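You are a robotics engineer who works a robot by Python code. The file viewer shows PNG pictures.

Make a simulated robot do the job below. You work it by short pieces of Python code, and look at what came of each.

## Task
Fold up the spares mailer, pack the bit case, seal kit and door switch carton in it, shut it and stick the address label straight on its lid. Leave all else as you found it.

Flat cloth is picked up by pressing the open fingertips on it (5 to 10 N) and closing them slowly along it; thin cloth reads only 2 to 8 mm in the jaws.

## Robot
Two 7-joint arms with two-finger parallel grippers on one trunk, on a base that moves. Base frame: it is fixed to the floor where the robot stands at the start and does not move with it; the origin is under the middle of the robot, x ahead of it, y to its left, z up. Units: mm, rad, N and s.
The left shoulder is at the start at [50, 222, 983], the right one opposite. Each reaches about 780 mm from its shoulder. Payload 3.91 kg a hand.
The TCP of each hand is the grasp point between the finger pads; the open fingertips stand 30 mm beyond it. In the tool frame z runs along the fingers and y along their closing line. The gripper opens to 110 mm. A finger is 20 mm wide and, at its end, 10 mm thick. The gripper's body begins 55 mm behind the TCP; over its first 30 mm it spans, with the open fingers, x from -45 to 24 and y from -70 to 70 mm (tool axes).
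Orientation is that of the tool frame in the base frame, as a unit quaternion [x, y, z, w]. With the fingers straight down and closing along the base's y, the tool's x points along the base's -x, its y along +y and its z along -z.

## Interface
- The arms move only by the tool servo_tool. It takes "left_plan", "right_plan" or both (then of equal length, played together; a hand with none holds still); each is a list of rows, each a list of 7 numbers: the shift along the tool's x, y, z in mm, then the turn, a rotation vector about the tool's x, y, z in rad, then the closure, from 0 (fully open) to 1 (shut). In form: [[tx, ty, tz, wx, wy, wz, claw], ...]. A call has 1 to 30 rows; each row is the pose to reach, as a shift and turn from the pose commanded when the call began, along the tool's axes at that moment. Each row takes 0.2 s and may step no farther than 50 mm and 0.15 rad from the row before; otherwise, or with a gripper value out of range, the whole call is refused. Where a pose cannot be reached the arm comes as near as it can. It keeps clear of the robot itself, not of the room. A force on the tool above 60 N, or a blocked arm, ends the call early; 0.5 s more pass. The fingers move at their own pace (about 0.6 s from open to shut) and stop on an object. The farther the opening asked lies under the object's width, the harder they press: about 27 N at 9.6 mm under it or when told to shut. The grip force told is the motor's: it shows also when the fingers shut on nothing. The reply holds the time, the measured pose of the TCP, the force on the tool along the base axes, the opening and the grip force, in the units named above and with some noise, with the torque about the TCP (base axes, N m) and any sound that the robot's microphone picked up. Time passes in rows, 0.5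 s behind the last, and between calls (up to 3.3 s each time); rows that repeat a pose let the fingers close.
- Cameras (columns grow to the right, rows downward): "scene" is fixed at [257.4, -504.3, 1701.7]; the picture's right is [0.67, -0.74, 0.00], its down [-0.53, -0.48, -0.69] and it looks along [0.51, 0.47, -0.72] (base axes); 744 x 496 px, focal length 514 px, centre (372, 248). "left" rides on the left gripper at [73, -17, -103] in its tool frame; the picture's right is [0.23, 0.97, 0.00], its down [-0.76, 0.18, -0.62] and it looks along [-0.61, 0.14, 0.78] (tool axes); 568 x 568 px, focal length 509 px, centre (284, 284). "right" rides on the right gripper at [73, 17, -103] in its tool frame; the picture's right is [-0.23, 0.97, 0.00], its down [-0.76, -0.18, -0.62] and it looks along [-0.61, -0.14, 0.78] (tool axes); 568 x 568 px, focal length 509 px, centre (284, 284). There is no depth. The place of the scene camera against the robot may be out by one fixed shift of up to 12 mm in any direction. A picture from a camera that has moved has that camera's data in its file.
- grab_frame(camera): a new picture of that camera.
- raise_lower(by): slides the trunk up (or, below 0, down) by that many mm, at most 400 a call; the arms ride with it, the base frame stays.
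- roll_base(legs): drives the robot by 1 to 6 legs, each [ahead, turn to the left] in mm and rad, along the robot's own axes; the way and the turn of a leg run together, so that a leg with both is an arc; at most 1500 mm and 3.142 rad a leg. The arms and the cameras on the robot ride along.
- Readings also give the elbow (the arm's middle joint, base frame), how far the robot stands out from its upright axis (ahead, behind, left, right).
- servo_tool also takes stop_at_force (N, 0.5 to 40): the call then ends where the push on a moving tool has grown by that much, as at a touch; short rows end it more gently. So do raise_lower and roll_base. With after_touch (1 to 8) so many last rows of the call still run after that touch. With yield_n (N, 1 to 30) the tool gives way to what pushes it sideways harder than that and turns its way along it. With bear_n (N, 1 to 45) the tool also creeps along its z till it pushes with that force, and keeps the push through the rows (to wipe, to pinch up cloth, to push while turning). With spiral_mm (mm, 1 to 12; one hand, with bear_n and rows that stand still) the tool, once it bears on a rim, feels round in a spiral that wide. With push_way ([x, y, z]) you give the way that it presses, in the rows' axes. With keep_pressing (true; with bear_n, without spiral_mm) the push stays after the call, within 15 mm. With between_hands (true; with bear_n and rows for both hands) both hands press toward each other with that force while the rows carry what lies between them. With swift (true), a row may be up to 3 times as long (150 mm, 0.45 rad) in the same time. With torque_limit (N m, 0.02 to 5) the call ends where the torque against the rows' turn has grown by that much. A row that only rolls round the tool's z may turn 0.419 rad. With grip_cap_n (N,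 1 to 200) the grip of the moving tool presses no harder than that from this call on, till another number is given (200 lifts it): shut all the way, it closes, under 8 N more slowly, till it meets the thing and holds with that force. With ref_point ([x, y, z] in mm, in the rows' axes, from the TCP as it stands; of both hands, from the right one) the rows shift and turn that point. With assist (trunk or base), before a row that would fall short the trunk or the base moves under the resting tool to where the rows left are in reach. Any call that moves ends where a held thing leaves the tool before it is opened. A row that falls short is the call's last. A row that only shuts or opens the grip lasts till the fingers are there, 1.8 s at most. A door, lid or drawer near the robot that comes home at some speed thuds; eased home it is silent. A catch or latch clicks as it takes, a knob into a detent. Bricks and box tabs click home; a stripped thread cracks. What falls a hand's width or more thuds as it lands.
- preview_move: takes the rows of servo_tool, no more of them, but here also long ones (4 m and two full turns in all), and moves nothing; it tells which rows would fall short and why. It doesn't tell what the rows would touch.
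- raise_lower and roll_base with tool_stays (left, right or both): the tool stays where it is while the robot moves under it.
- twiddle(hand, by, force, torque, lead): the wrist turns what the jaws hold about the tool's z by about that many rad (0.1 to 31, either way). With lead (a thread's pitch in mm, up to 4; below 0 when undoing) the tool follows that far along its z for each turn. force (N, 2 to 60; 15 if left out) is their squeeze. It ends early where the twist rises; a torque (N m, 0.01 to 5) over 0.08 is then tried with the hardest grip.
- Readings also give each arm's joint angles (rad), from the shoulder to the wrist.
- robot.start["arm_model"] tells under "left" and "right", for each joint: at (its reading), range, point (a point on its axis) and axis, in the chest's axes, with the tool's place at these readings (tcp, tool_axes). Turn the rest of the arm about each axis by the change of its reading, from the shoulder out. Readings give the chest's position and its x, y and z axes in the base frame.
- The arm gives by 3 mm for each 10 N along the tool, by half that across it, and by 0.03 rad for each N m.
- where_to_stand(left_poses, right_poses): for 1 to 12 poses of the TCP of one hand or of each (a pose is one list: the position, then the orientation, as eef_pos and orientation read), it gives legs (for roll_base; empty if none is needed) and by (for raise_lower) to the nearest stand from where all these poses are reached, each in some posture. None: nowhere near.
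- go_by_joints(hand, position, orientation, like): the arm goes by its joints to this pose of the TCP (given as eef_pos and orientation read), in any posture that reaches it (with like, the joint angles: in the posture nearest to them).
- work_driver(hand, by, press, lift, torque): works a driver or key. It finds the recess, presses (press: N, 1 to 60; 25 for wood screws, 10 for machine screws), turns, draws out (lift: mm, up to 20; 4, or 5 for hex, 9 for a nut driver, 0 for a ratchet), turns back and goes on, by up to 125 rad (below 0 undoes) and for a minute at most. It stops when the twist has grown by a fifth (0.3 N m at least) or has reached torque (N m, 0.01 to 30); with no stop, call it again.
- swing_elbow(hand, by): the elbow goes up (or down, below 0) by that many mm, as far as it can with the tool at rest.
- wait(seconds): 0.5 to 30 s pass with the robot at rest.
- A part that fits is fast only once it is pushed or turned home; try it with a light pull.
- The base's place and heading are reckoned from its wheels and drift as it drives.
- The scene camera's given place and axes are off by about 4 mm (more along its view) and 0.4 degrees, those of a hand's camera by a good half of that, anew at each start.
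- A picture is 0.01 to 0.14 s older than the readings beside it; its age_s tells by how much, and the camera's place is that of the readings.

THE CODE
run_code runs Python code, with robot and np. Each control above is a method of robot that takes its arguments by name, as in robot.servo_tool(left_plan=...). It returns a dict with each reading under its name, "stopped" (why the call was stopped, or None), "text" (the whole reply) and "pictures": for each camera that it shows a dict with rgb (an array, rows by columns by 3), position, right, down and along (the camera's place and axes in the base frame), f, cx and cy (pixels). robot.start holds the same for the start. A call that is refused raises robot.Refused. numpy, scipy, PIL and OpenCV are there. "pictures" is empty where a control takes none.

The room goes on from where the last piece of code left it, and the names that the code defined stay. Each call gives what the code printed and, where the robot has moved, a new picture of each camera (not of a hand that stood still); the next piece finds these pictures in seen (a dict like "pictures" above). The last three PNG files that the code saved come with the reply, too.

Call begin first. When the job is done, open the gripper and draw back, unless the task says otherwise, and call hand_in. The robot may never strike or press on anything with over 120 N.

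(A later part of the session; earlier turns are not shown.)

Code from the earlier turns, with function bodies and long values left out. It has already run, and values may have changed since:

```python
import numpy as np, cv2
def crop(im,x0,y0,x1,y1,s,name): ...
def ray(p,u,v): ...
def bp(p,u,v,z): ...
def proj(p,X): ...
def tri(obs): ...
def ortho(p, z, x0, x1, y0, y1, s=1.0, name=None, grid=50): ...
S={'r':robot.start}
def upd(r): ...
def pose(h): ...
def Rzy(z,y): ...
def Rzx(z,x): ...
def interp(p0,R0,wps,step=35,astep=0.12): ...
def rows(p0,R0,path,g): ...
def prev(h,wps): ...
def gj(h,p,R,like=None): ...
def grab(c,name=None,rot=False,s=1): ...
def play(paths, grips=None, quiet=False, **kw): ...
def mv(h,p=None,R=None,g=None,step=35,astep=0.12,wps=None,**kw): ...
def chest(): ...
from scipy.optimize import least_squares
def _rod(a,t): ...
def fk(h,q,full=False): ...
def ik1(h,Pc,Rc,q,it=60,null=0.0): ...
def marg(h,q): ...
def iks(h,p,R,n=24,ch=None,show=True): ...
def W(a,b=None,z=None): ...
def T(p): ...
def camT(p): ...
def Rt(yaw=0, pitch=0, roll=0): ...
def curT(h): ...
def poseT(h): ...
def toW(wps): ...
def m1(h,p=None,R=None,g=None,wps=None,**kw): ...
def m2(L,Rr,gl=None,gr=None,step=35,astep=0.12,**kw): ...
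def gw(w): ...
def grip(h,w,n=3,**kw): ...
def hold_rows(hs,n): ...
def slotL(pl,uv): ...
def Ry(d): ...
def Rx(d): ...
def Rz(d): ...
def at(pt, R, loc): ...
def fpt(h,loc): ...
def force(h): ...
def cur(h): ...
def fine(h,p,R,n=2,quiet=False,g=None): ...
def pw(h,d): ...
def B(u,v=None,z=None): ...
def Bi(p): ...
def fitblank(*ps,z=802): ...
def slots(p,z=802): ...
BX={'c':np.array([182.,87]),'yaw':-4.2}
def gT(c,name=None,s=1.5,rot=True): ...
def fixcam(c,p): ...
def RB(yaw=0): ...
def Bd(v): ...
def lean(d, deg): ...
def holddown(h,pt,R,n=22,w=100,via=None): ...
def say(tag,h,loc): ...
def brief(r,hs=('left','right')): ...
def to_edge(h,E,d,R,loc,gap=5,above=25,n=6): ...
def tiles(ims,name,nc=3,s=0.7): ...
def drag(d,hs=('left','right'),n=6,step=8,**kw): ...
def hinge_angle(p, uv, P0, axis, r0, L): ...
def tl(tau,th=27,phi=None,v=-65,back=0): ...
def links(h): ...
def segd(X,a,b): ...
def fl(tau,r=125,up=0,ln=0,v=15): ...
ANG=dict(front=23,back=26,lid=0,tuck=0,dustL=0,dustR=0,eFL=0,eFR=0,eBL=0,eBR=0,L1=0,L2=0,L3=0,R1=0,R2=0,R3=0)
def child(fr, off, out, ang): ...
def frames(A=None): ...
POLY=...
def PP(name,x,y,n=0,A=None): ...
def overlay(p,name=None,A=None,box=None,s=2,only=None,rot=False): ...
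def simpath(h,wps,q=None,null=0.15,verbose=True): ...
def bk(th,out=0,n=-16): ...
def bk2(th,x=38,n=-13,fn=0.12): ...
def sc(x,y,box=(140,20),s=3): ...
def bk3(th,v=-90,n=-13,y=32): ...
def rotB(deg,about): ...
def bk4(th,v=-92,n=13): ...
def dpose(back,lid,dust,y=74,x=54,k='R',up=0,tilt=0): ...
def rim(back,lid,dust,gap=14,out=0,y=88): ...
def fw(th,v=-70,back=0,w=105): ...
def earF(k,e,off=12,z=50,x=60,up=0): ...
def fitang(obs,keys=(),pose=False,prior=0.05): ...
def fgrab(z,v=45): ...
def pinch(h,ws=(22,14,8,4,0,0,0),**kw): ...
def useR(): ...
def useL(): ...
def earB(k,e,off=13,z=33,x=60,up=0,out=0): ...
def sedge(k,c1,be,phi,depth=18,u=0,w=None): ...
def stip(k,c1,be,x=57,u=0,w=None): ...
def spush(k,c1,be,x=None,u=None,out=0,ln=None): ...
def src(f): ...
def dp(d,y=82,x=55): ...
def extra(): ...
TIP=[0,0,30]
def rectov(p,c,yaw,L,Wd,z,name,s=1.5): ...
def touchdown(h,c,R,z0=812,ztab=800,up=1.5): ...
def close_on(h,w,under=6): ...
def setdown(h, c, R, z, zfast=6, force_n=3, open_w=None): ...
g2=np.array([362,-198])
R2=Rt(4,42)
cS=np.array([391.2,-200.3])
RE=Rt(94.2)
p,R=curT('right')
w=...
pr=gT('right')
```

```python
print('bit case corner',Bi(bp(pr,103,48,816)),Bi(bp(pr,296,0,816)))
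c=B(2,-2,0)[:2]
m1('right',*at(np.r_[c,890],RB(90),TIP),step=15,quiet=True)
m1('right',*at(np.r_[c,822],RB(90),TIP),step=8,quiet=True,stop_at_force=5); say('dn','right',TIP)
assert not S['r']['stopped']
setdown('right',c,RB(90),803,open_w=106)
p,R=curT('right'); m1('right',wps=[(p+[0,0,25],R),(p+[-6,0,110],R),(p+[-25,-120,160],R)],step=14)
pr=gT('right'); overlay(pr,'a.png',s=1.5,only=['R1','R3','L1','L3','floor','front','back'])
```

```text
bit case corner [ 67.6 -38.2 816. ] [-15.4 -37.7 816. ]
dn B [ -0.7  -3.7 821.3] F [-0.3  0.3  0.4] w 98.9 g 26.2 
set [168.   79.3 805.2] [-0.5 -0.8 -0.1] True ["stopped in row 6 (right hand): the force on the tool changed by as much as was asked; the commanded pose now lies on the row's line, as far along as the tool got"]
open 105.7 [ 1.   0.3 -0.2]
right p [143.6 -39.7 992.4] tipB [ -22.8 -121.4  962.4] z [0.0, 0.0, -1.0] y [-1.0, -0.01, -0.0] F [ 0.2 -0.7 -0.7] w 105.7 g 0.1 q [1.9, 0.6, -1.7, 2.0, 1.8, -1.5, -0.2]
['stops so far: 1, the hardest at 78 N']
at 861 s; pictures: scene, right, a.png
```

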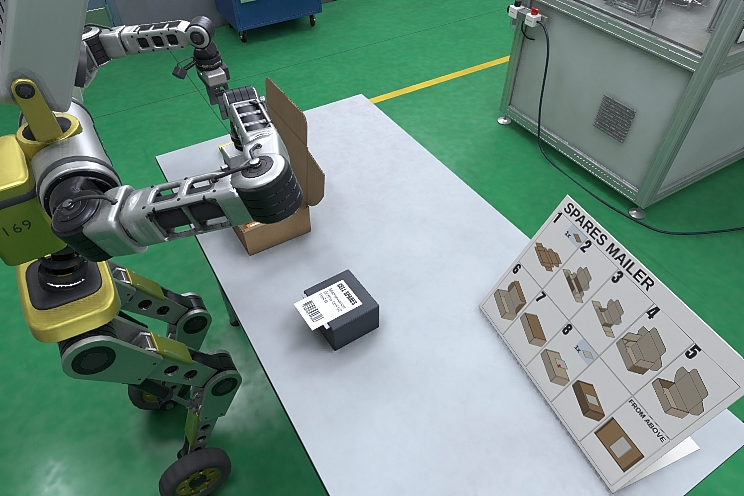

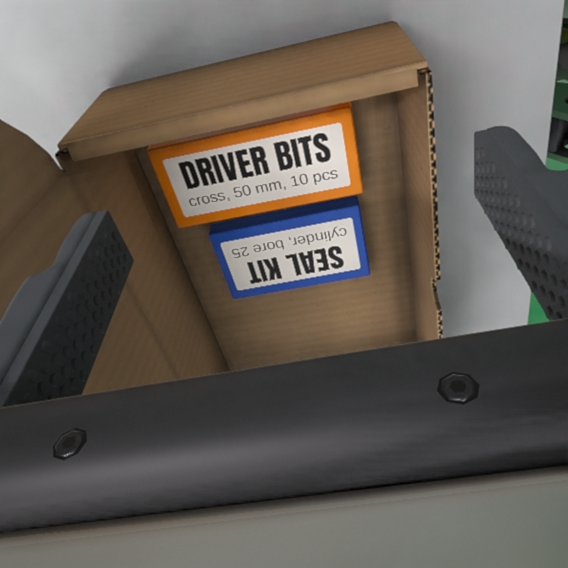

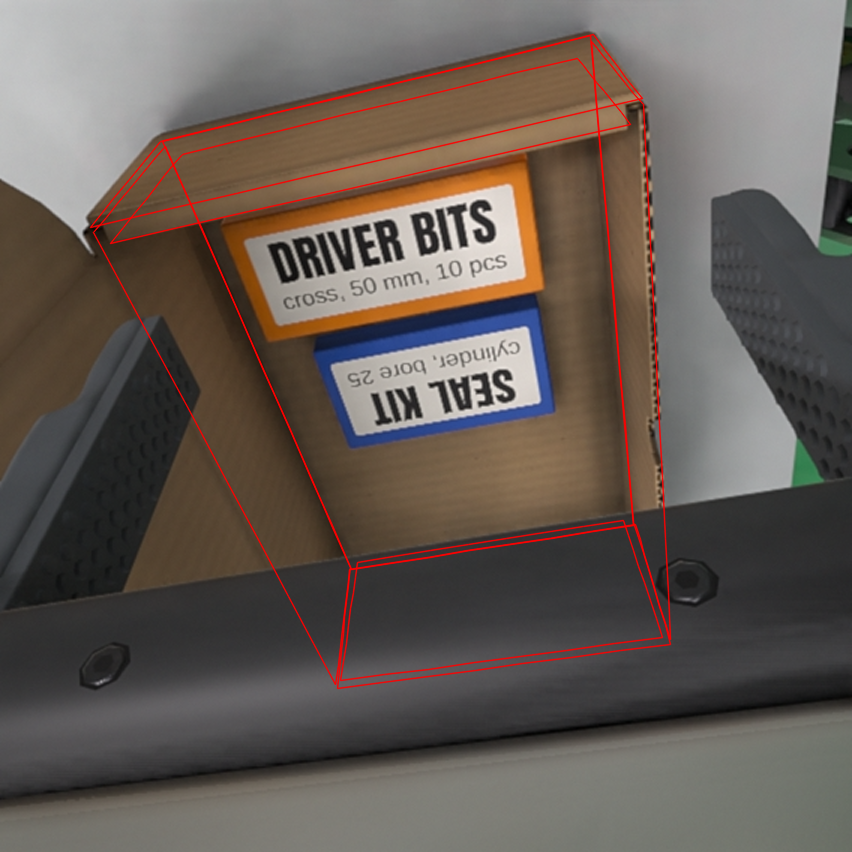

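```python
print('kit left edge',Bi(bp(pr,233,298,817)),Bi(bp(pr,369,274,817)))
useL()
cD=np.array([228.5,386]); 
m2([at(np.r_[cD,845],Rt(0),TIP)],[at(B(-40,-230,980),RB(90),TIP)],gw(76),None,step=20,quiet=True)
pl=gT('left'); rectov(pl,cD,0,106,50,813,'b.png')
touchdown('left',cD,Rt(0),up=1.3); close_on('left',51,under=6)
p,R=curT('left'); m1('left',wps=[(p+[0,0,8],R),(p+[-20,0,70],R)],step=10)
w=[at(B(-10,270,925),RB(0),TIP),at(B(0,66,915),RB(0),TIP)]
simpath('left',w+[at(B(4,66,805),RB(0),TIP)])
if S['r']['left_width']>47: m1('left',wps=w,step=25)
pl=gT('left'); overlay(pl,'a.png',s=1.5,only=['R1','R3','L1','L3','floor','front','back'])
```

```text
kit left edge [ 49.9  24.4 817. ] [-47.2  24.7 817. ]
touch [228.  385.2 800. ] [ 0.1 -0.3  0.1] True
grip 51.1 18.1 [ 0.6 -0.5  0.5]
left p [207.5 387.  902.5] tipB [ 40.3 299.1 872.5] z [-0.0, -0.0, -1.0] y [-0.0, 1.0, -0.0] F [0.2 0.4 0. ] w 51.1 g 18.3 q [1.3, 1.1, -1.3, 1.8, 1.4, -1.6, 0.6]
['stops so far: 1, the hardest at 78 N']
sim left err 0.0 margin 0.34 [1.51, 0.56, -1.85, 1.87, 1.43, -1.29, 1.33] elbowB [ -80.6  329.6 1106.8]
left p [167.6 154.7 945.4] tipB [ -0.4  66.9 915.4] z [-0.0, -0.0, -1.0] y [-0.01, 1.0, -0.0] F [-0.3  0.5 -0.8] w 51.1 g 17.8 q [1.4, 0.6, -1.3, 2.0, 1.5, -1.7, 1.3]
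['stops so far: 1, the hardest at 78 N']
at 875 s; pictures: scene, right, left, b.png, a.png
```

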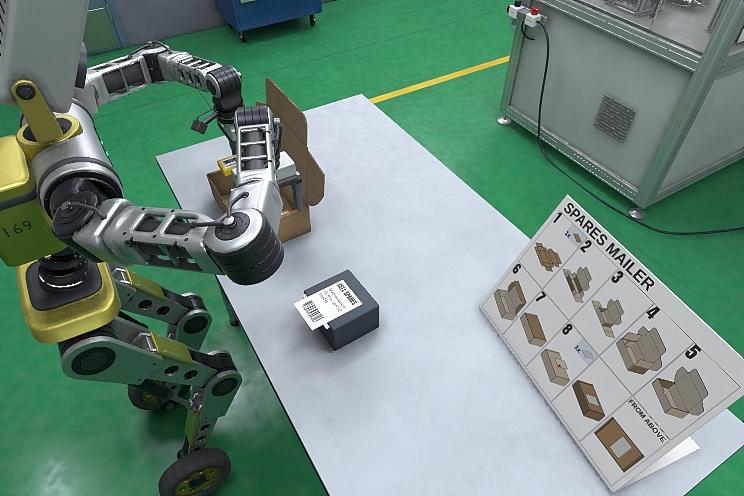

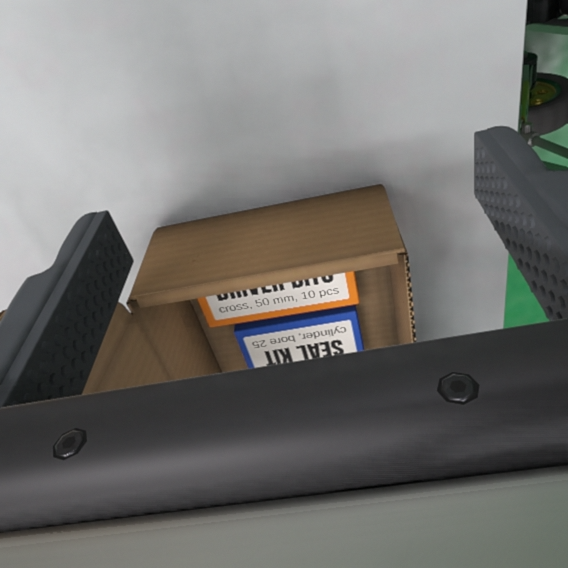

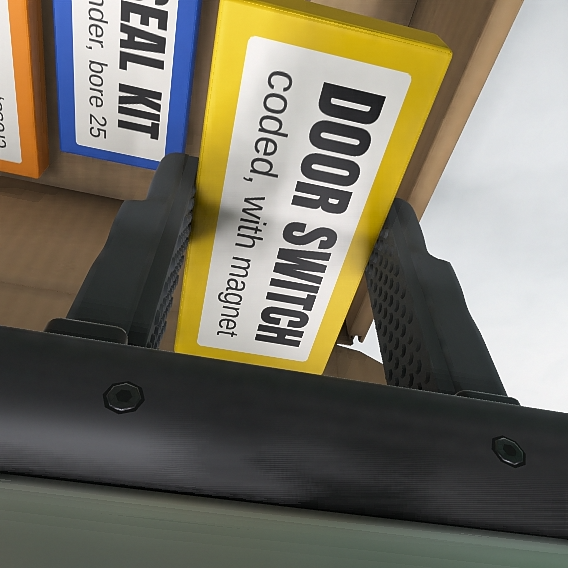

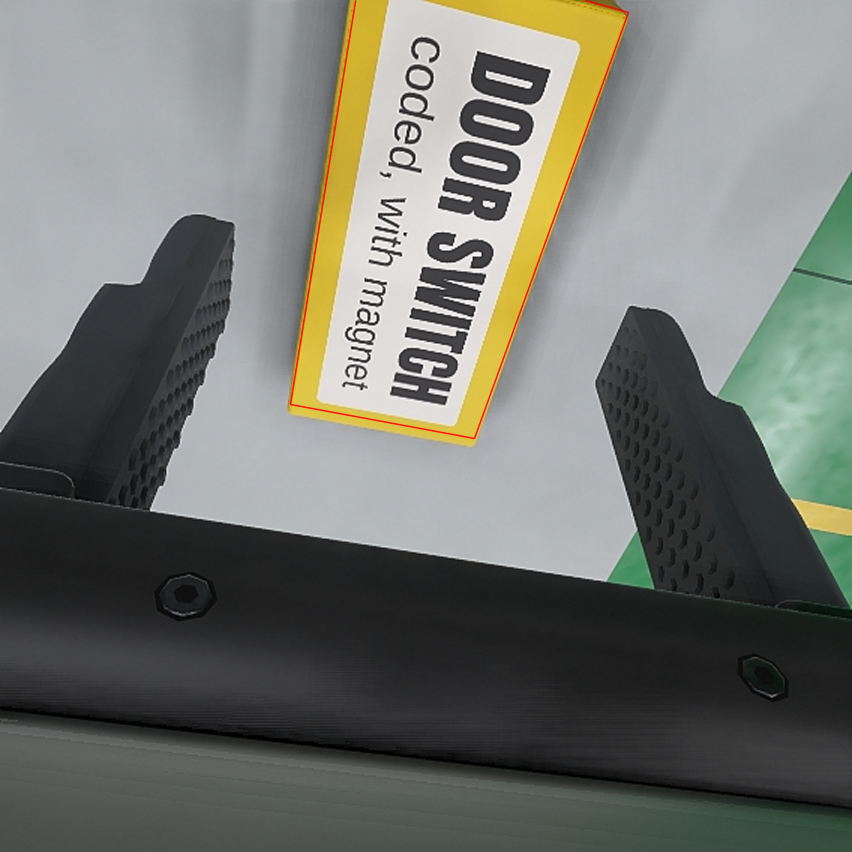

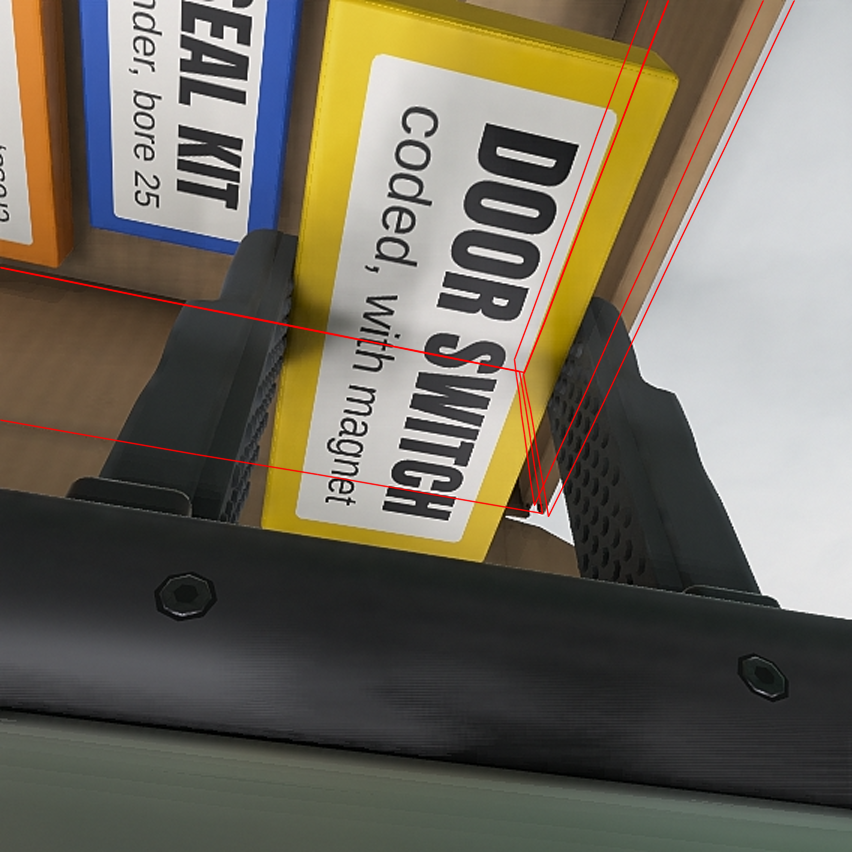

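```python
BX['c']=BX['c']+[0,-3.5]
print('kit edge',Bi(bp(pl,178,100,817)),Bi(bp(pl,192,0,817)),'wall outer top',Bi(bp(pl,522,0,880)),'wall inner bottom',Bi(bp(pl,414,20,803)))
c=B(5,66,0)[:2]
m1('left',*at(np.r_[c,890],RB(0),TIP),step=15,quiet=True)
m1('left',*at(np.r_[c,823],RB(0),TIP),step=8,quiet=True,stop_at_force=5); say('dn','left',TIP)
assert not S['r']['stopped']
setdown('left',c,RB(0),803.5,open_w=57.5)
p,R=curT('left'); m1('left',wps=[(p+[0,0,25],R),(p+[-8,0,110],R),at(B(-25,110,960),RB(-80),TIP)],step=14)
pl=gT('left'); overlay(pl,'a.png',s=1.5,only=['R1','R3','L1','L3','floor','front','back'])
```

```text
kit edge [ 12.1  24.5 817. ] [-28.9  25.7 817. ] wall outer top [-63.3 125.8 880. ] wall inner bottom [-40.7 118.3 803. ]
dn B [  5.2  66.9 822. ] F [ 0.4  0.3 -1.2] w 51.1 g 18.1 
set [172.9 150.8 804.1] [ 0.  -0.4 -0.4] True ["stopped in row 6 (left hand): the force on the tool changed by as much as was asked; the commanded pose now lies on the row's line, as far along as the tool got"]
open 57.9 [0.1 1.2 0.9]
left p [141.4 193.3 989.4] tipB [-26.1 109.  959.4] z [0.01, -0.0, -1.0] y [0.98, 0.17, 0.01] F [-0.2  0.4 -0.7] w 57.9 g 0.0 q [1.5, 0.7, -1.3, 2.1, 1.6, -1.8, -0.1]
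['stops so far: 1, the hardest at 78 N']
at 889 s; pictures: scene, left, a.png
```

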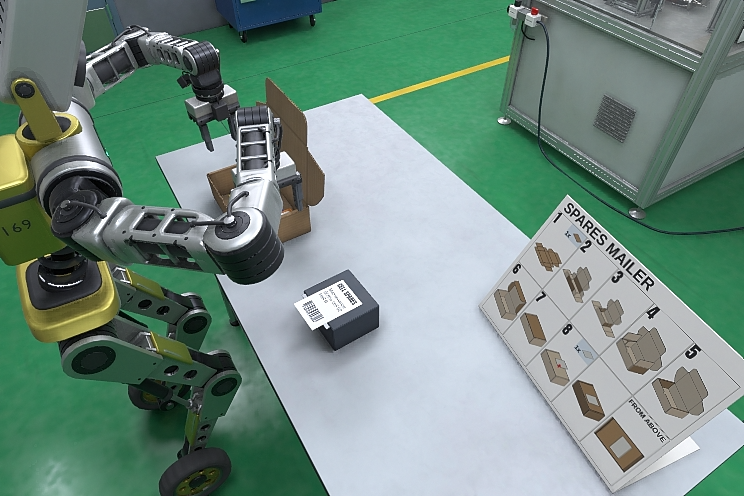

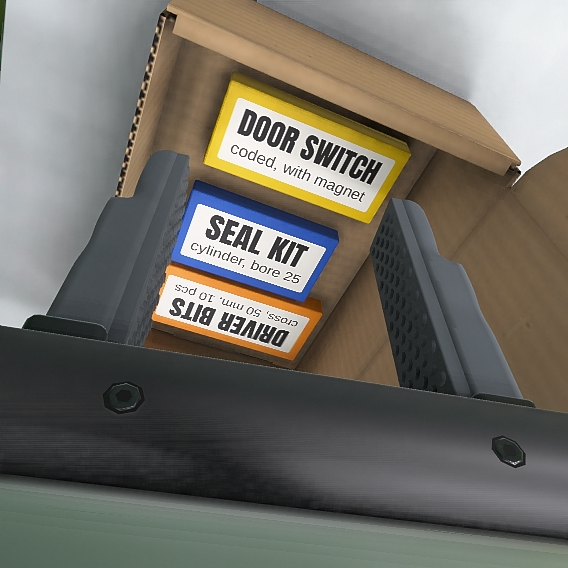

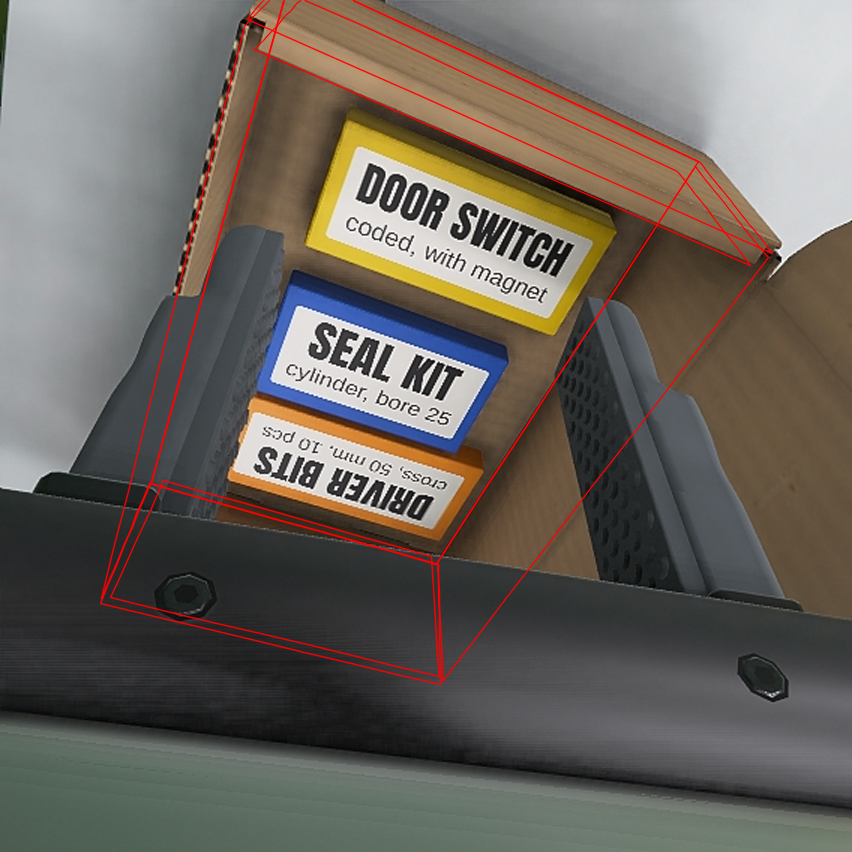

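```python
useL(); BX['c']=BX['c']+[1,2]
ANG.update({'back':89,'lid':-4,'dustL':3,'dustR':-5,'tuck':2})
def dl(d,y=85,x=55,k='L',tilt=20): return dpose(ANG['back'],ANG['lid'],d,y=y,x=x,k=k,tilt=tilt)
w=[at(B(-10,200,1040),RB(-90),TIP),dl(3,y=175,x=85)]
simpath('left',w); simpath('left',w+[dl(3),dl(45),dl(90)])
print(prev('left',toW(w+[dl(3),dl(45),dl(90),(dl(90)[0]+[10,-30,0],dl(90)[1])])))
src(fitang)
m1('left',wps=w,g=gw(50),step=25)
pl=gT('left'); overlay(pl,'a.png',s=1.5,only=['dustL','lid','tuck','back','L1'])
ps=gT('scene'); overlay(ps,'c.png',box=(170,60,370,280),s=5,only=['floor','R1','front','lid','tuck','dustR','dustL'])
```

```text
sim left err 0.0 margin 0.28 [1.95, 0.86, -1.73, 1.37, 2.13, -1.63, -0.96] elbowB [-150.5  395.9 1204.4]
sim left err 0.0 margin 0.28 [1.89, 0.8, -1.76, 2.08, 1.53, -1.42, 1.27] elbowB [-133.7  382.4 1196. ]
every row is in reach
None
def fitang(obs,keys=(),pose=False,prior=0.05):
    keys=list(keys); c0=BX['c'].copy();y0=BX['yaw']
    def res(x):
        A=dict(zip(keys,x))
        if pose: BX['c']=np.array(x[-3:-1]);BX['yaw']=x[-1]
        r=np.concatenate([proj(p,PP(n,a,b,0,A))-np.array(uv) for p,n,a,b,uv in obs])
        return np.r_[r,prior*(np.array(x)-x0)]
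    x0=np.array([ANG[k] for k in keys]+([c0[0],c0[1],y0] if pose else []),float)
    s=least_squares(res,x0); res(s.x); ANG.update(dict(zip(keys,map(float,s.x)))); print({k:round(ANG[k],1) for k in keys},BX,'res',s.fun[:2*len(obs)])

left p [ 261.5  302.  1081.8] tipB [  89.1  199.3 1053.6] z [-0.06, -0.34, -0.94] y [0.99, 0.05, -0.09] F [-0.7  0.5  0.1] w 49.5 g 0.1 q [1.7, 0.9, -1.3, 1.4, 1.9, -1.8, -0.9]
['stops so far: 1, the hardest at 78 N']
at 892 s; pictures: scene, left, a.png, c.png
```

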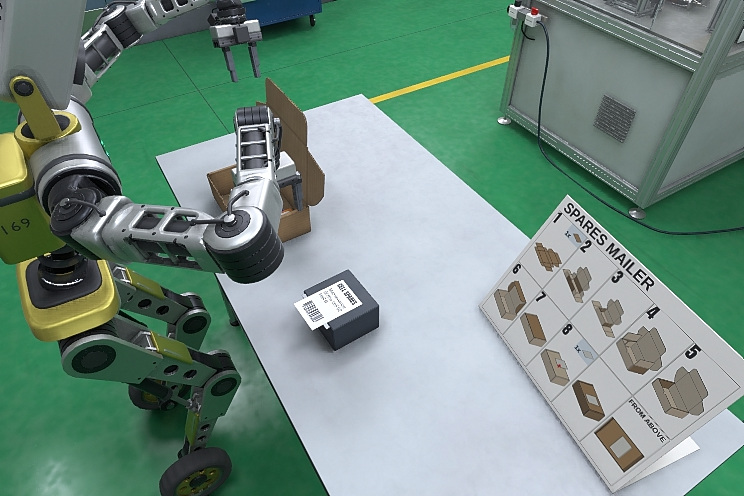

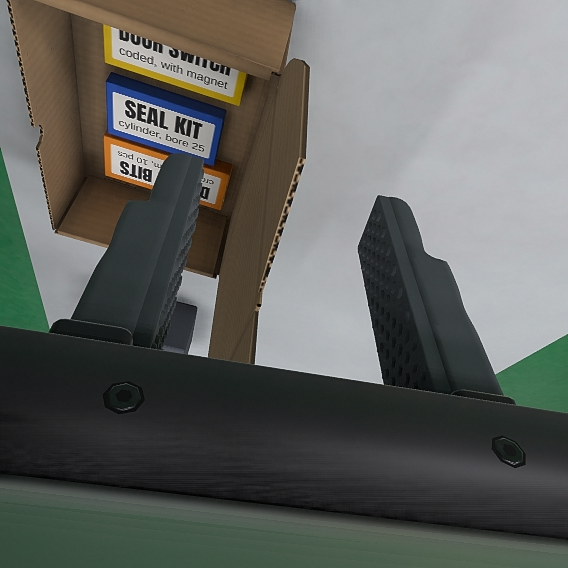

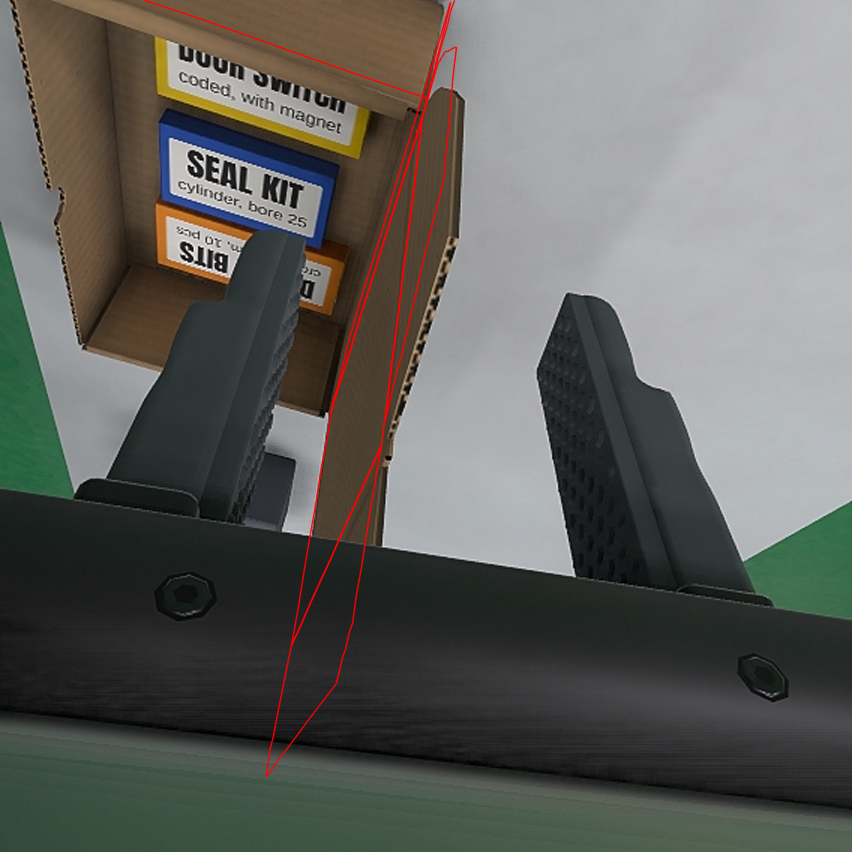

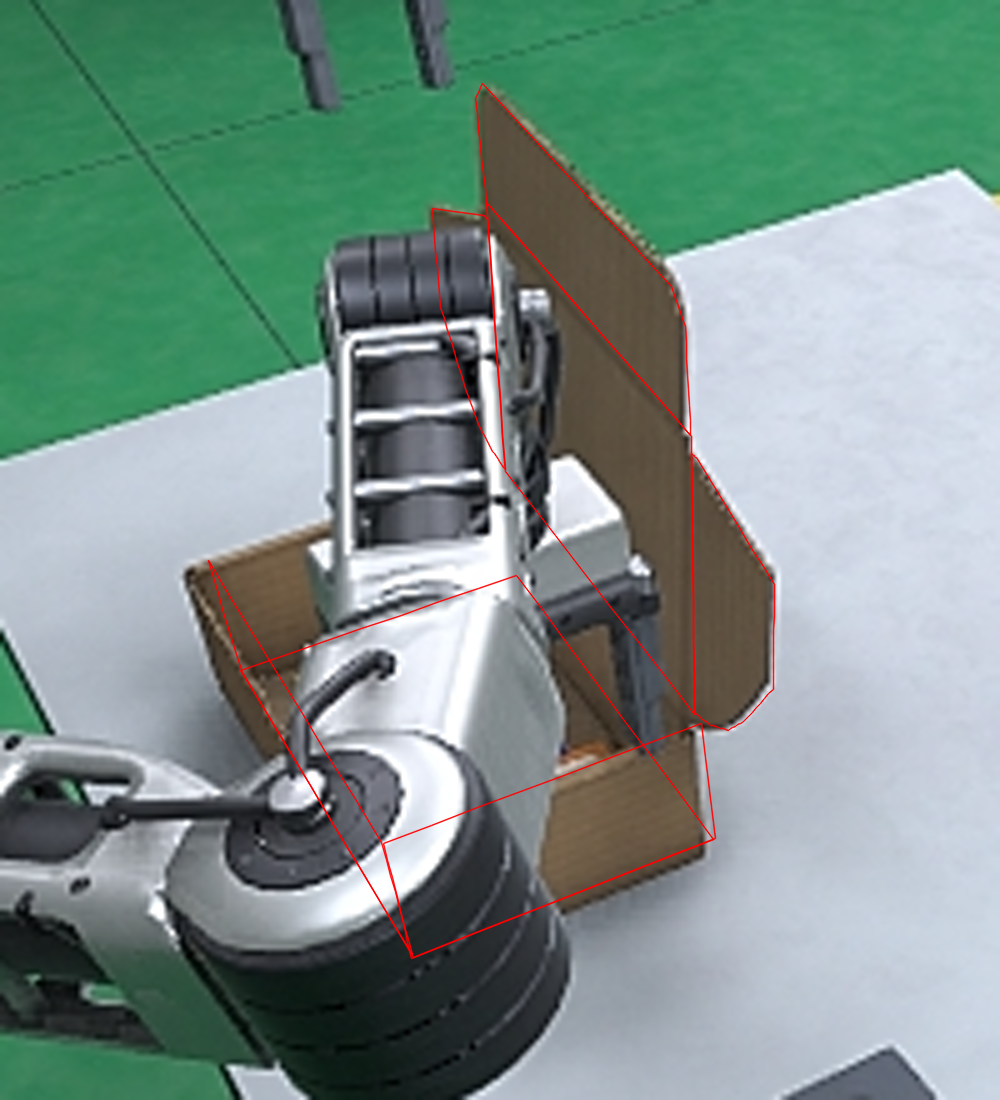

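```python
useR()
RH=lean(Bd([0,1,0]),3)*RB(90)
m1('right',wps=[at(B(-8,-116,905),RH,TIP)],g=gw(100),step=20,quiet=True)
fine('right',*at(B(-8,-114,887),RH,TIP),quiet=True)
pr=gT('right'); overlay(pr,'b.png',s=1.3,only=['R1','R3','floor','front','back'])
play(hold_rows(('right',),7),bear_n=14,keep_pressing=True,push_way=pw('right',[0,0,-1]))
useL(); ANG['lid']=-5; ANG['dustL']=1
m1('left',wps=[dl(1,y=140,x=62),dl(1,y=85,x=50)],step=12)
pl=gT('left'); overlay(pl,'a.png',s=1.3,only=['dustL','lid','tuck','back','L1'])
```

```text
right p [162.  -28.4 910.1] tipB [  -7.4 -113.1  880.1] z [0.0, 0.05, -1.0] y [-1.0, -0.0, -0.0] F [ 0.4  0.5 14.1] w 99.2 g 0.1 q [1.7, 0.6, -1.8, 2.0, 1.6, -1.3, -0.2]
['stops so far: 1, the hardest at 78 N']
left p [262.1 267.6 990.3] tipB [ 88.9 164.8 962.2] z [-0.08, -0.34, -0.94] y [1.0, 0.02, -0.1] F [0.  0.5 0.2] w 49.5 g 0.0 q [1.5, 0.8, -1.4, 1.5, 1.9, -1.6, -0.9]
['stops so far: 1, the hardest at 78 N']
at 900 s; pictures: scene, right, left, b.png, a.png
```

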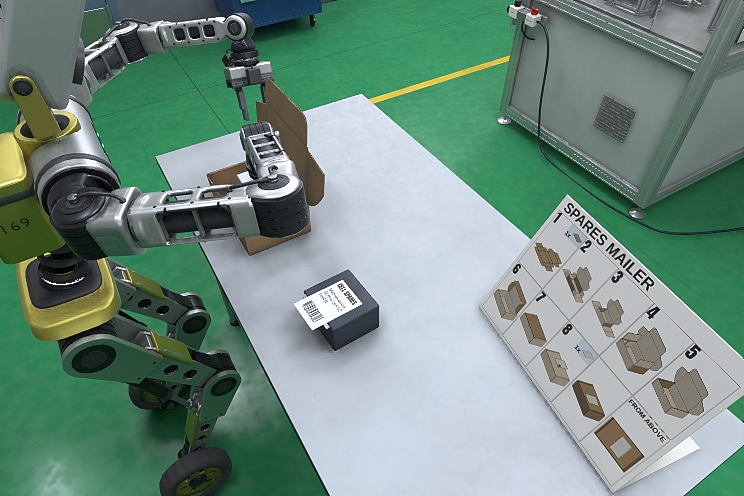

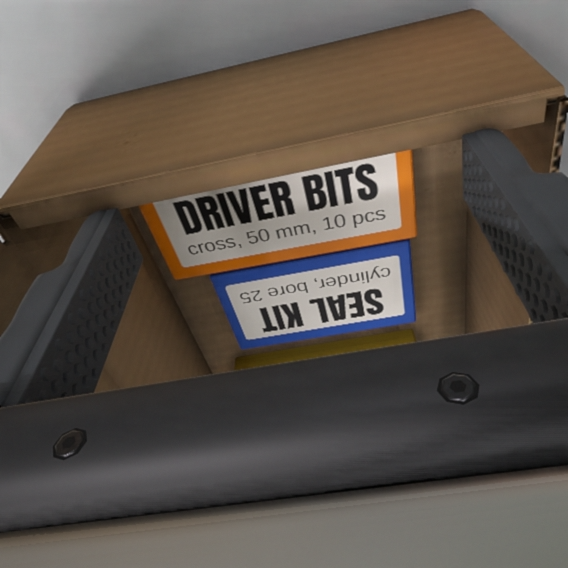

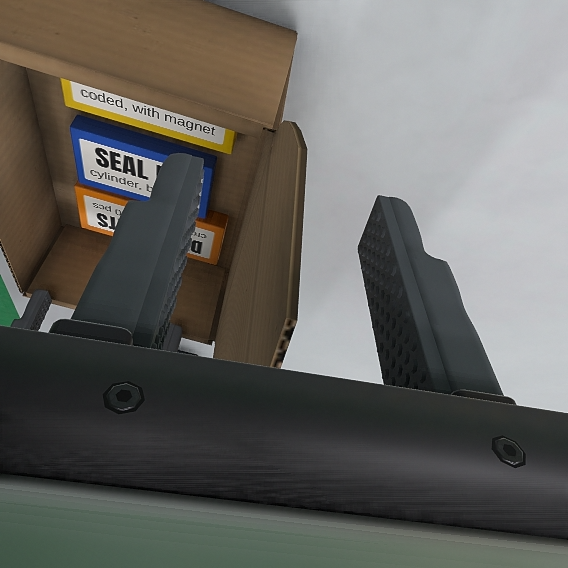

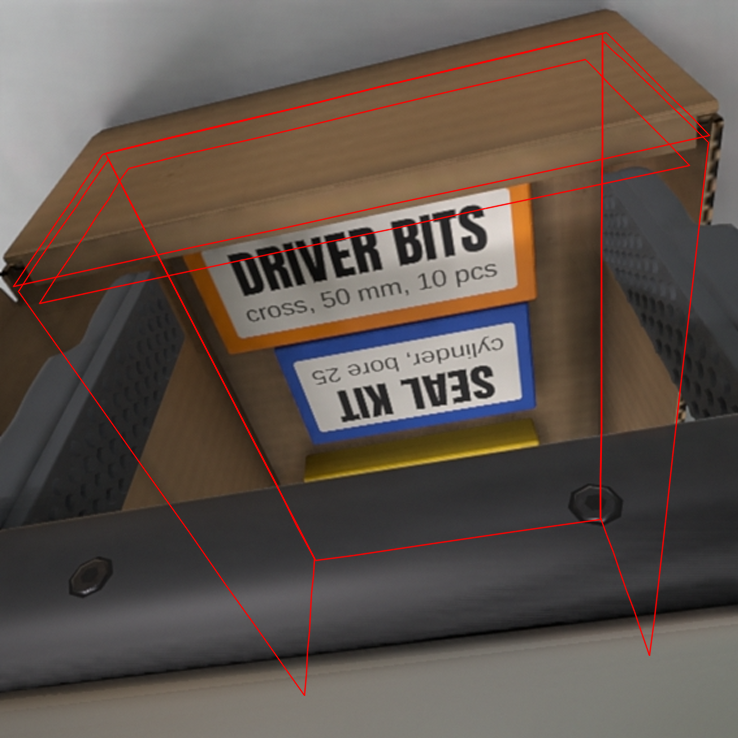

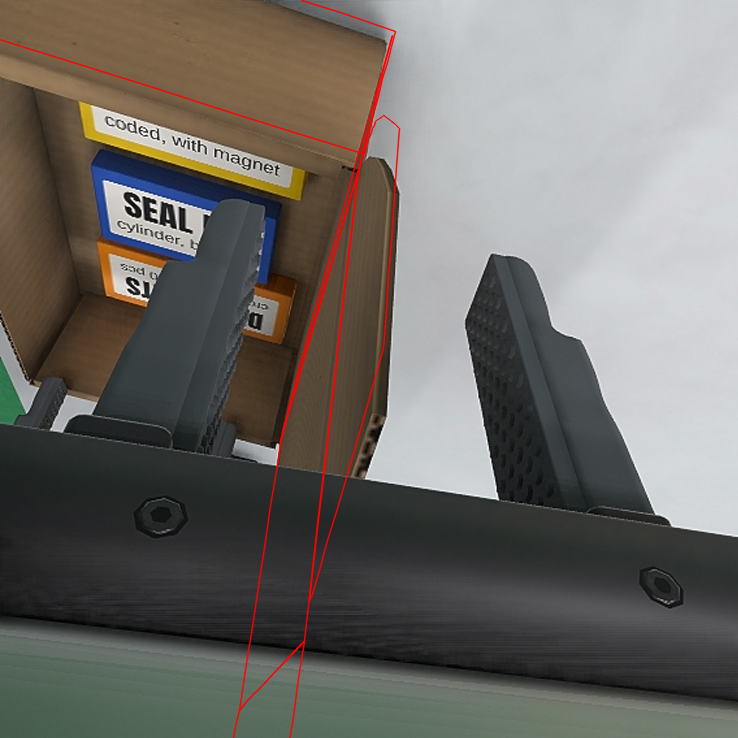

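```python
BX['c']=BX['c']+[0,-5]
def dl(d,y=85,x=52,k='L',tilt=20):
    p,R=dpose(ANG['back'],ANG['lid'],d,y=y,x=x,k=k,tilt=tilt); return p+Bd([0,-2.5 if k=='L' else 2.5,0]),R
m1('left',*dl(2),step=5,quiet=True)
pinch('left',ws=(30,20,12,9,8,8),quiet=True); say('p','left',TIP)
for d in (30,60,90):
    m1('left',wps=[dl(d-15),dl(d)],step=10,astep=0.12,quiet=True); say(f'd{d}','left',TIP); print(force('right'))
pl=gT('left'); overlay(pl,'a.png',{'dustL':88},s=1.3,only=['dustL','lid','tuck','back','L1'])
```

```text
p B [ 89.  163.3 962.4] F [-1.   0.4  0.7] w 7.5 g 0.1 
d30 B [ 64.6 158.  965.6] F [ 1.4  1.8 -0.1] w 8.2 g 1.7 
[-0.3  0.5 13.1]
d60 B [ 46.3 139.  967.5] F [0.1 1.7 0.1] w 8.1 g 1.3 
[-0.7 -2.5 12.6]
d90 B [ 38.7 112.4 968.7] F [ 0.7  1.4 -0.2] w 8.0 g 1.2 
[-0.2 -0.5 14.5]
at 907 s; pictures: scene, left, a.png
```

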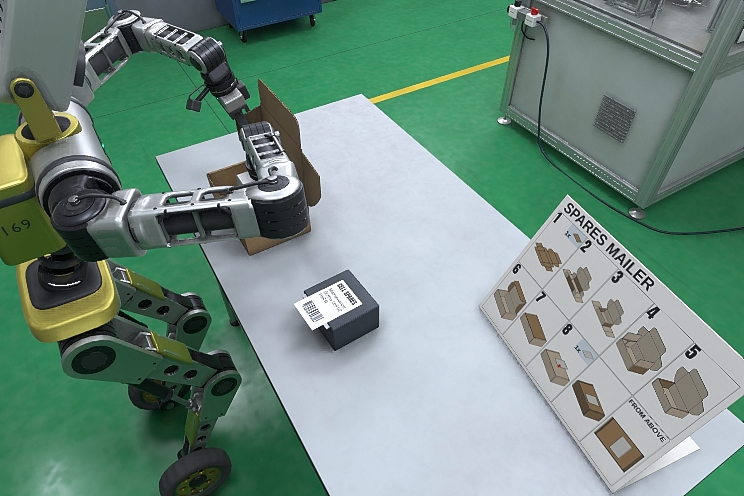

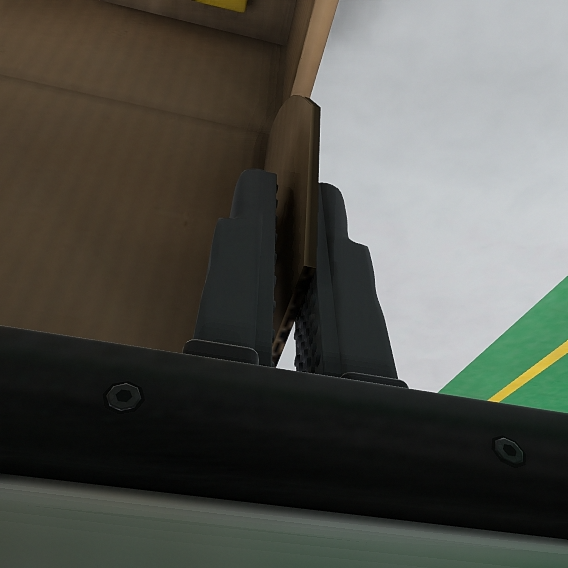

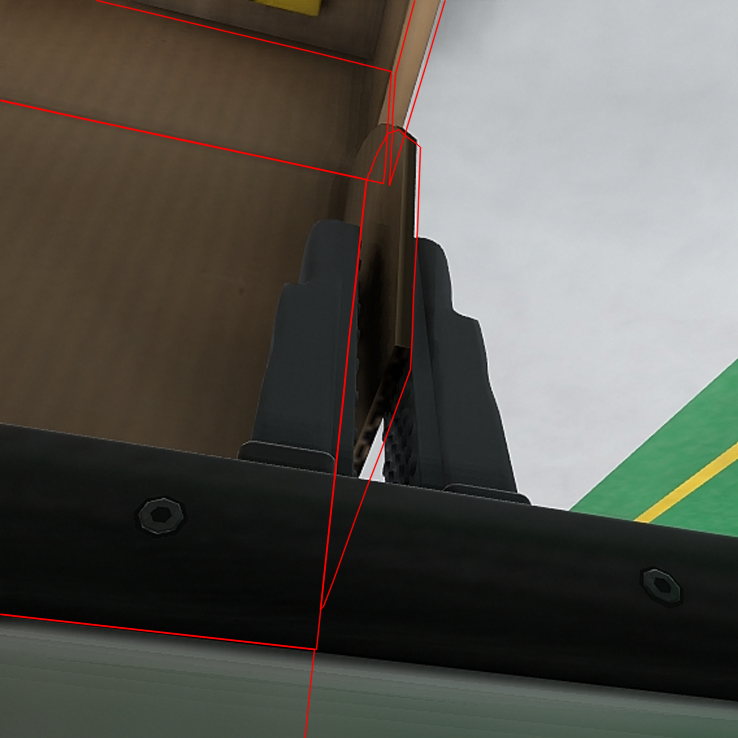

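```python
Rd=dl(90)[1]; print(Rd.apply([0,1,0]))
def dpush(v,s=1,w=50,u=38,z=966): return at(B(u,s*v,z),Rd,[0,s*w/2,30])
m1('left',*dpush(117),g=gw(50),step=7,quiet=True); say('open','left',[0,25,30])
for v in (105,97,90):
    m1('left',*dpush(v),step=5,quiet=True); say(f'v{v}','left',[0,25,30])
pl=gT('left'); overlay(pl,'b.png',{'dustL':120},s=1.3,only=['dustL','lid','tuck','back','L1'])
m1('left',*dpush(134),step=7,quiet=True); say('off','left',[0,25,30])
upd(robot.wait(seconds=2))
pl=gT('left'); overlay(pl,'a.png',{'dustL':90},s=1.5,only=['dustL','lid','tuck','back','L1'])
```

```text
[-0.  1. -0.]
open B [ 37.4 115.4 965.3] F [0.4 1.2 0.2] w 50.3 g 0.6 
v105 B [ 37.2 105.2 965.6] F [0.2 2.7 0. ] w 50.6 g 1.1 
v97 B [ 37.5  97.2 967.5] F [0.5 2.5 0.1] w 50.6 g 1.1 
v90 B [ 37.6  90.6 965.2] F [-0.6  3.5  0.4] w 50.6 g 1.3 
off B [ 36.7 132.8 965.5] F [0.6 0.9 0.1] w 50.0 g 0.1
at 915 s; pictures: scene, left, b.png, a.png
```

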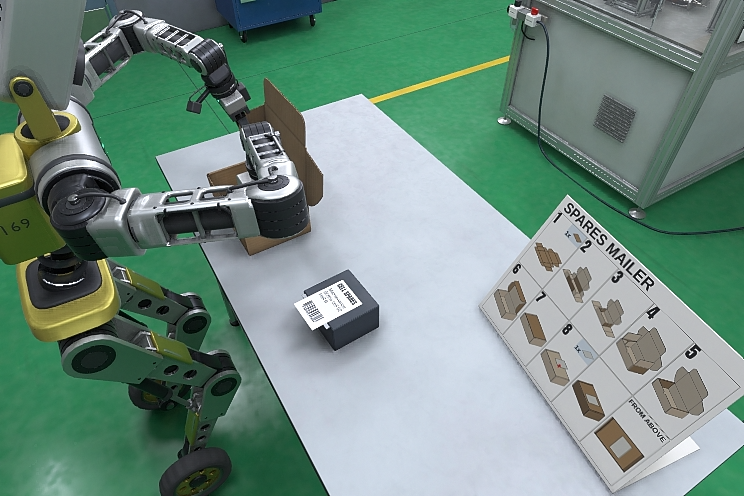

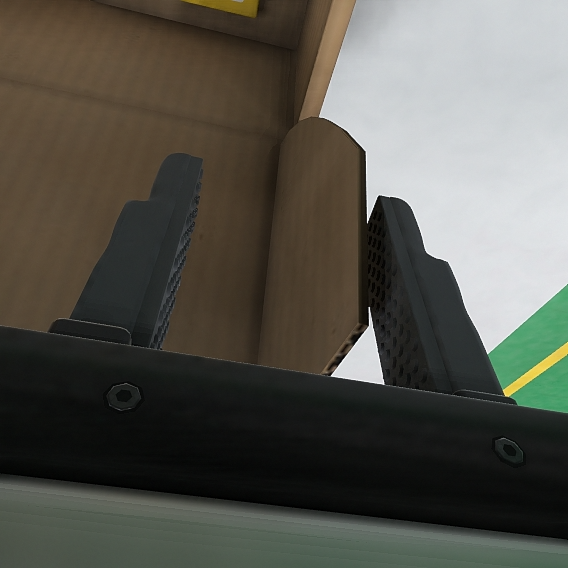

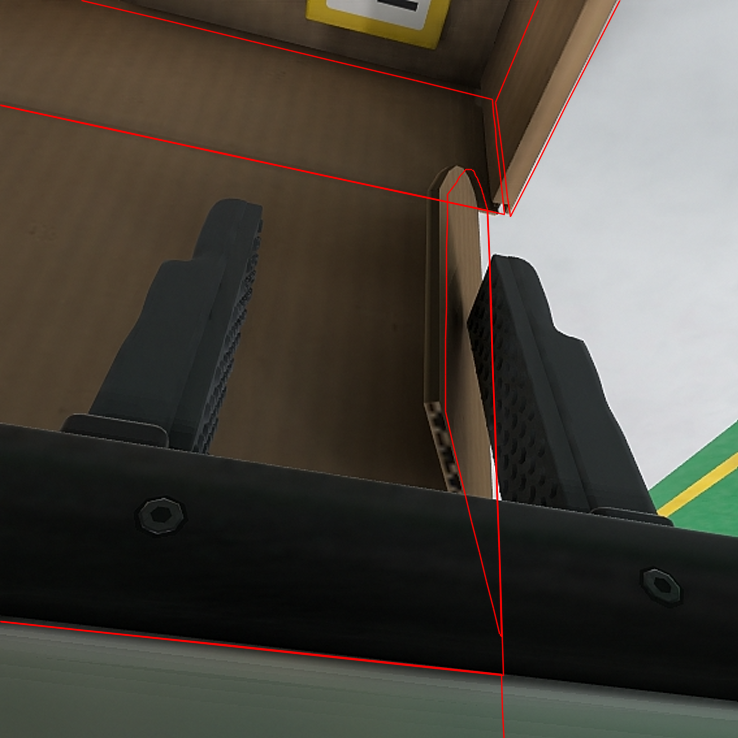

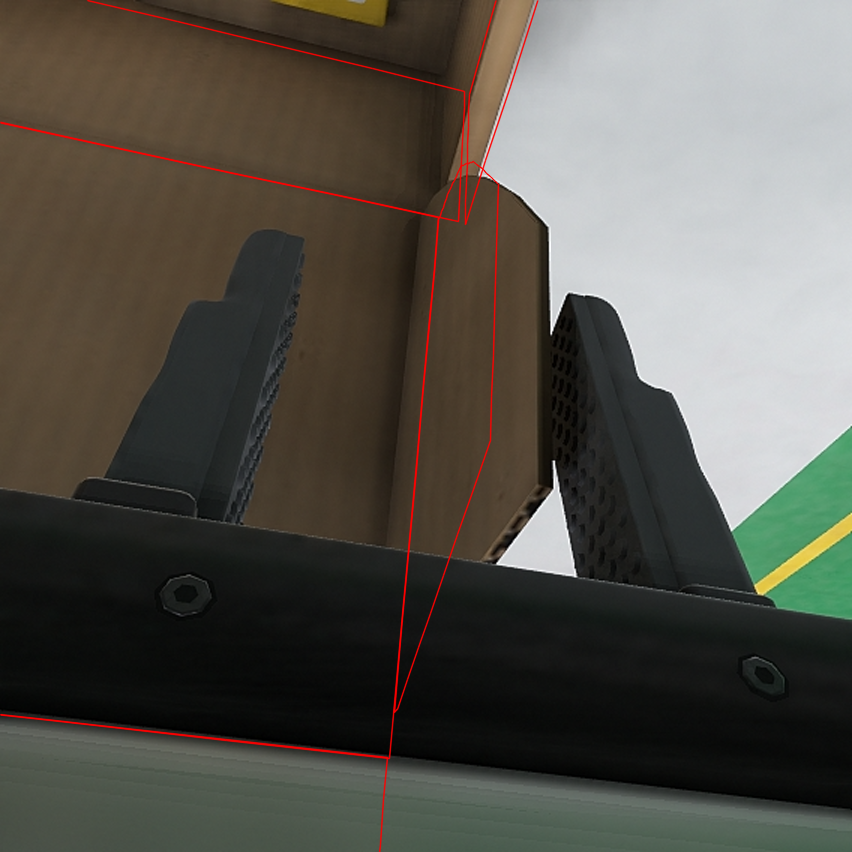

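```python
def ray(p,u,v):
    d=p['along']+p['right']*(u-p['cx'])/p['f']+p['down']*(v-p['cy'])/p['f']; return p['position'],d/np.linalg.norm(d)
def onplane(p,u,v,name,n=0,A=None):
    o,ex,ey,nn=frames(A)[name]; O=B(o+nn*n); N=Bd(nn); c,d=ray(p,u,v); X=c+d*((O-c)@N)/(d@N); return np.array([(X-O)@Bd(ex),(X-O)@Bd(ey)])
print('hinge on lid',onplane(pl,281,145,'lid',1.5),onplane(pl,258,364,'lid',1.5))
print('lid crease',onplane(pl,100,95,'lid',1.5),onplane(pl,270,133,'lid',1.5))
print('wall inner top',Bi(bp(pl,325,0,879)),Bi(bp(pl,300,110,879)),'outer top',Bi(bp(pl,356,0,879)),Bi(bp(pl,319,115,879)))
crop(pl['rgb'],220,60,400,390,3,'a.png')
```

```text
hinge on lid [  3.5 111.1] [112.6 111.2]
lid crease [-3.3 27.5] [ -2.7 105.3]
wall inner top [ 15.2 113.2 879. ] [ 62.  115.4 879. ] outer top [ 12.5 124.2 879. ] [ 62.3 124.2 879. ]
at 915 s; pictures: a.png
```

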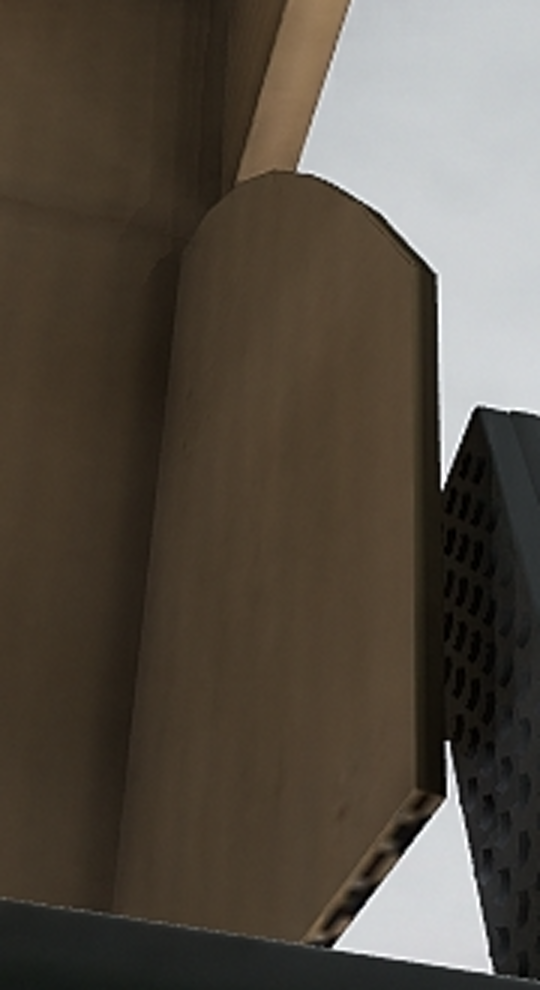

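```python
BX['c']=BX['c']+[0,-2]
LW=114.5
def frames(A=None):
    A={**ANG,**(A or {})}; F={}; I=np.eye(3)
    F['floor']=(np.array([0,0,801.5]),I[0],I[1],I[2])
    F['front']=child(F['floor'],(-80.5,0),(-1,0),A['front']); F['back']=child(F['floor'],(80.5,0),(1,0),A['back'])
    F['lid']=child(F['back'],(76,0),(1,0),A['lid']); F['tuck']=child(F['lid'],(158,0),(1,0),A['tuck'])
    for k,s in(('L',1),('R',-1)):
        F['eF'+k]=child(F['front'],(0,123*s),(0,s),A['eF'+k]); F['eB'+k]=child(F['back'],(0,123*s),(0,s),A['eB'+k])
        F['dust'+k]=child(F['lid'],(0,LW*s),(0,s),A['dust'+k])
        F[k+'1']=child(F['floor'],(0,125*s),(0,s),A[k+'1']); F[k+'2']=child(F[k+'1'],(77,0),(1,0),A[k+'2']); F[k+'3']=child(F[k+'2'],(6,0),(1,0),A[k+'3'])
    return F
POLY['lid']=[(0,-LW),(158,-LW),(158,LW),(0,LW)]; POLY['tuck']=[(0,-111),(55,-111),(68,-99),(68,99),(55,111),(0,111)]
def dustang(p,u,v,k,y=121):
    r=least_squares(lambda x:proj(p,PP('dust'+k,x[1],y,0,{'dust'+k:x[0]}))-[u,v],[90,70]); return r.x
print(dustang(pl,363,323,'L'),dustang(pl,362,150,'L',63))
for v in (110,95,85,77):
    m1('left',*dpush(v,u=38+max(0,95-v)*0.4),step=6,quiet=True); say(f'v{v}','left',[0,25,30])
pl=gT('left'); overlay(pl,'b.png',{'dustL':135},s=1.3,only=['dustL','lid','tuck','back','L1'])
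m1('left',wps=[dpush(95),dpush(134)],step=7,quiet=True); say('off','left',[0,25,30])
upd(robot.wait(seconds=2))
pl=gT('left'); overlay(pl,'a.png',{'dustL':90},s=1.5,only=['dustL','lid','tuck','back','L1'])
```

```text
[74.  61.3] [75.7 64.2]
v110 B [ 37.9 108.9 966.5] F [ 0.5  1.5 -0.6] w 50.4 g 1.2 
v95 B [ 38.1  94.7 966.3] F [1.4 2.  0.8] w 50.5 g 1.2 
v85 B [ 40.8  84.9 965.9] F [-0.6  2.3  0.3] w 50.4 g 1.5 
v77 B [ 44.3  76.  964.4] F [-0.5  2.7 -0.2] w 50.4 g 1.3 
off B [ 37.8 132.4 966.9] F [ 0.3 -0.9 -0.8] w 50.1 g 0.1
at 923 s; pictures: scene, b.png, a.png
```

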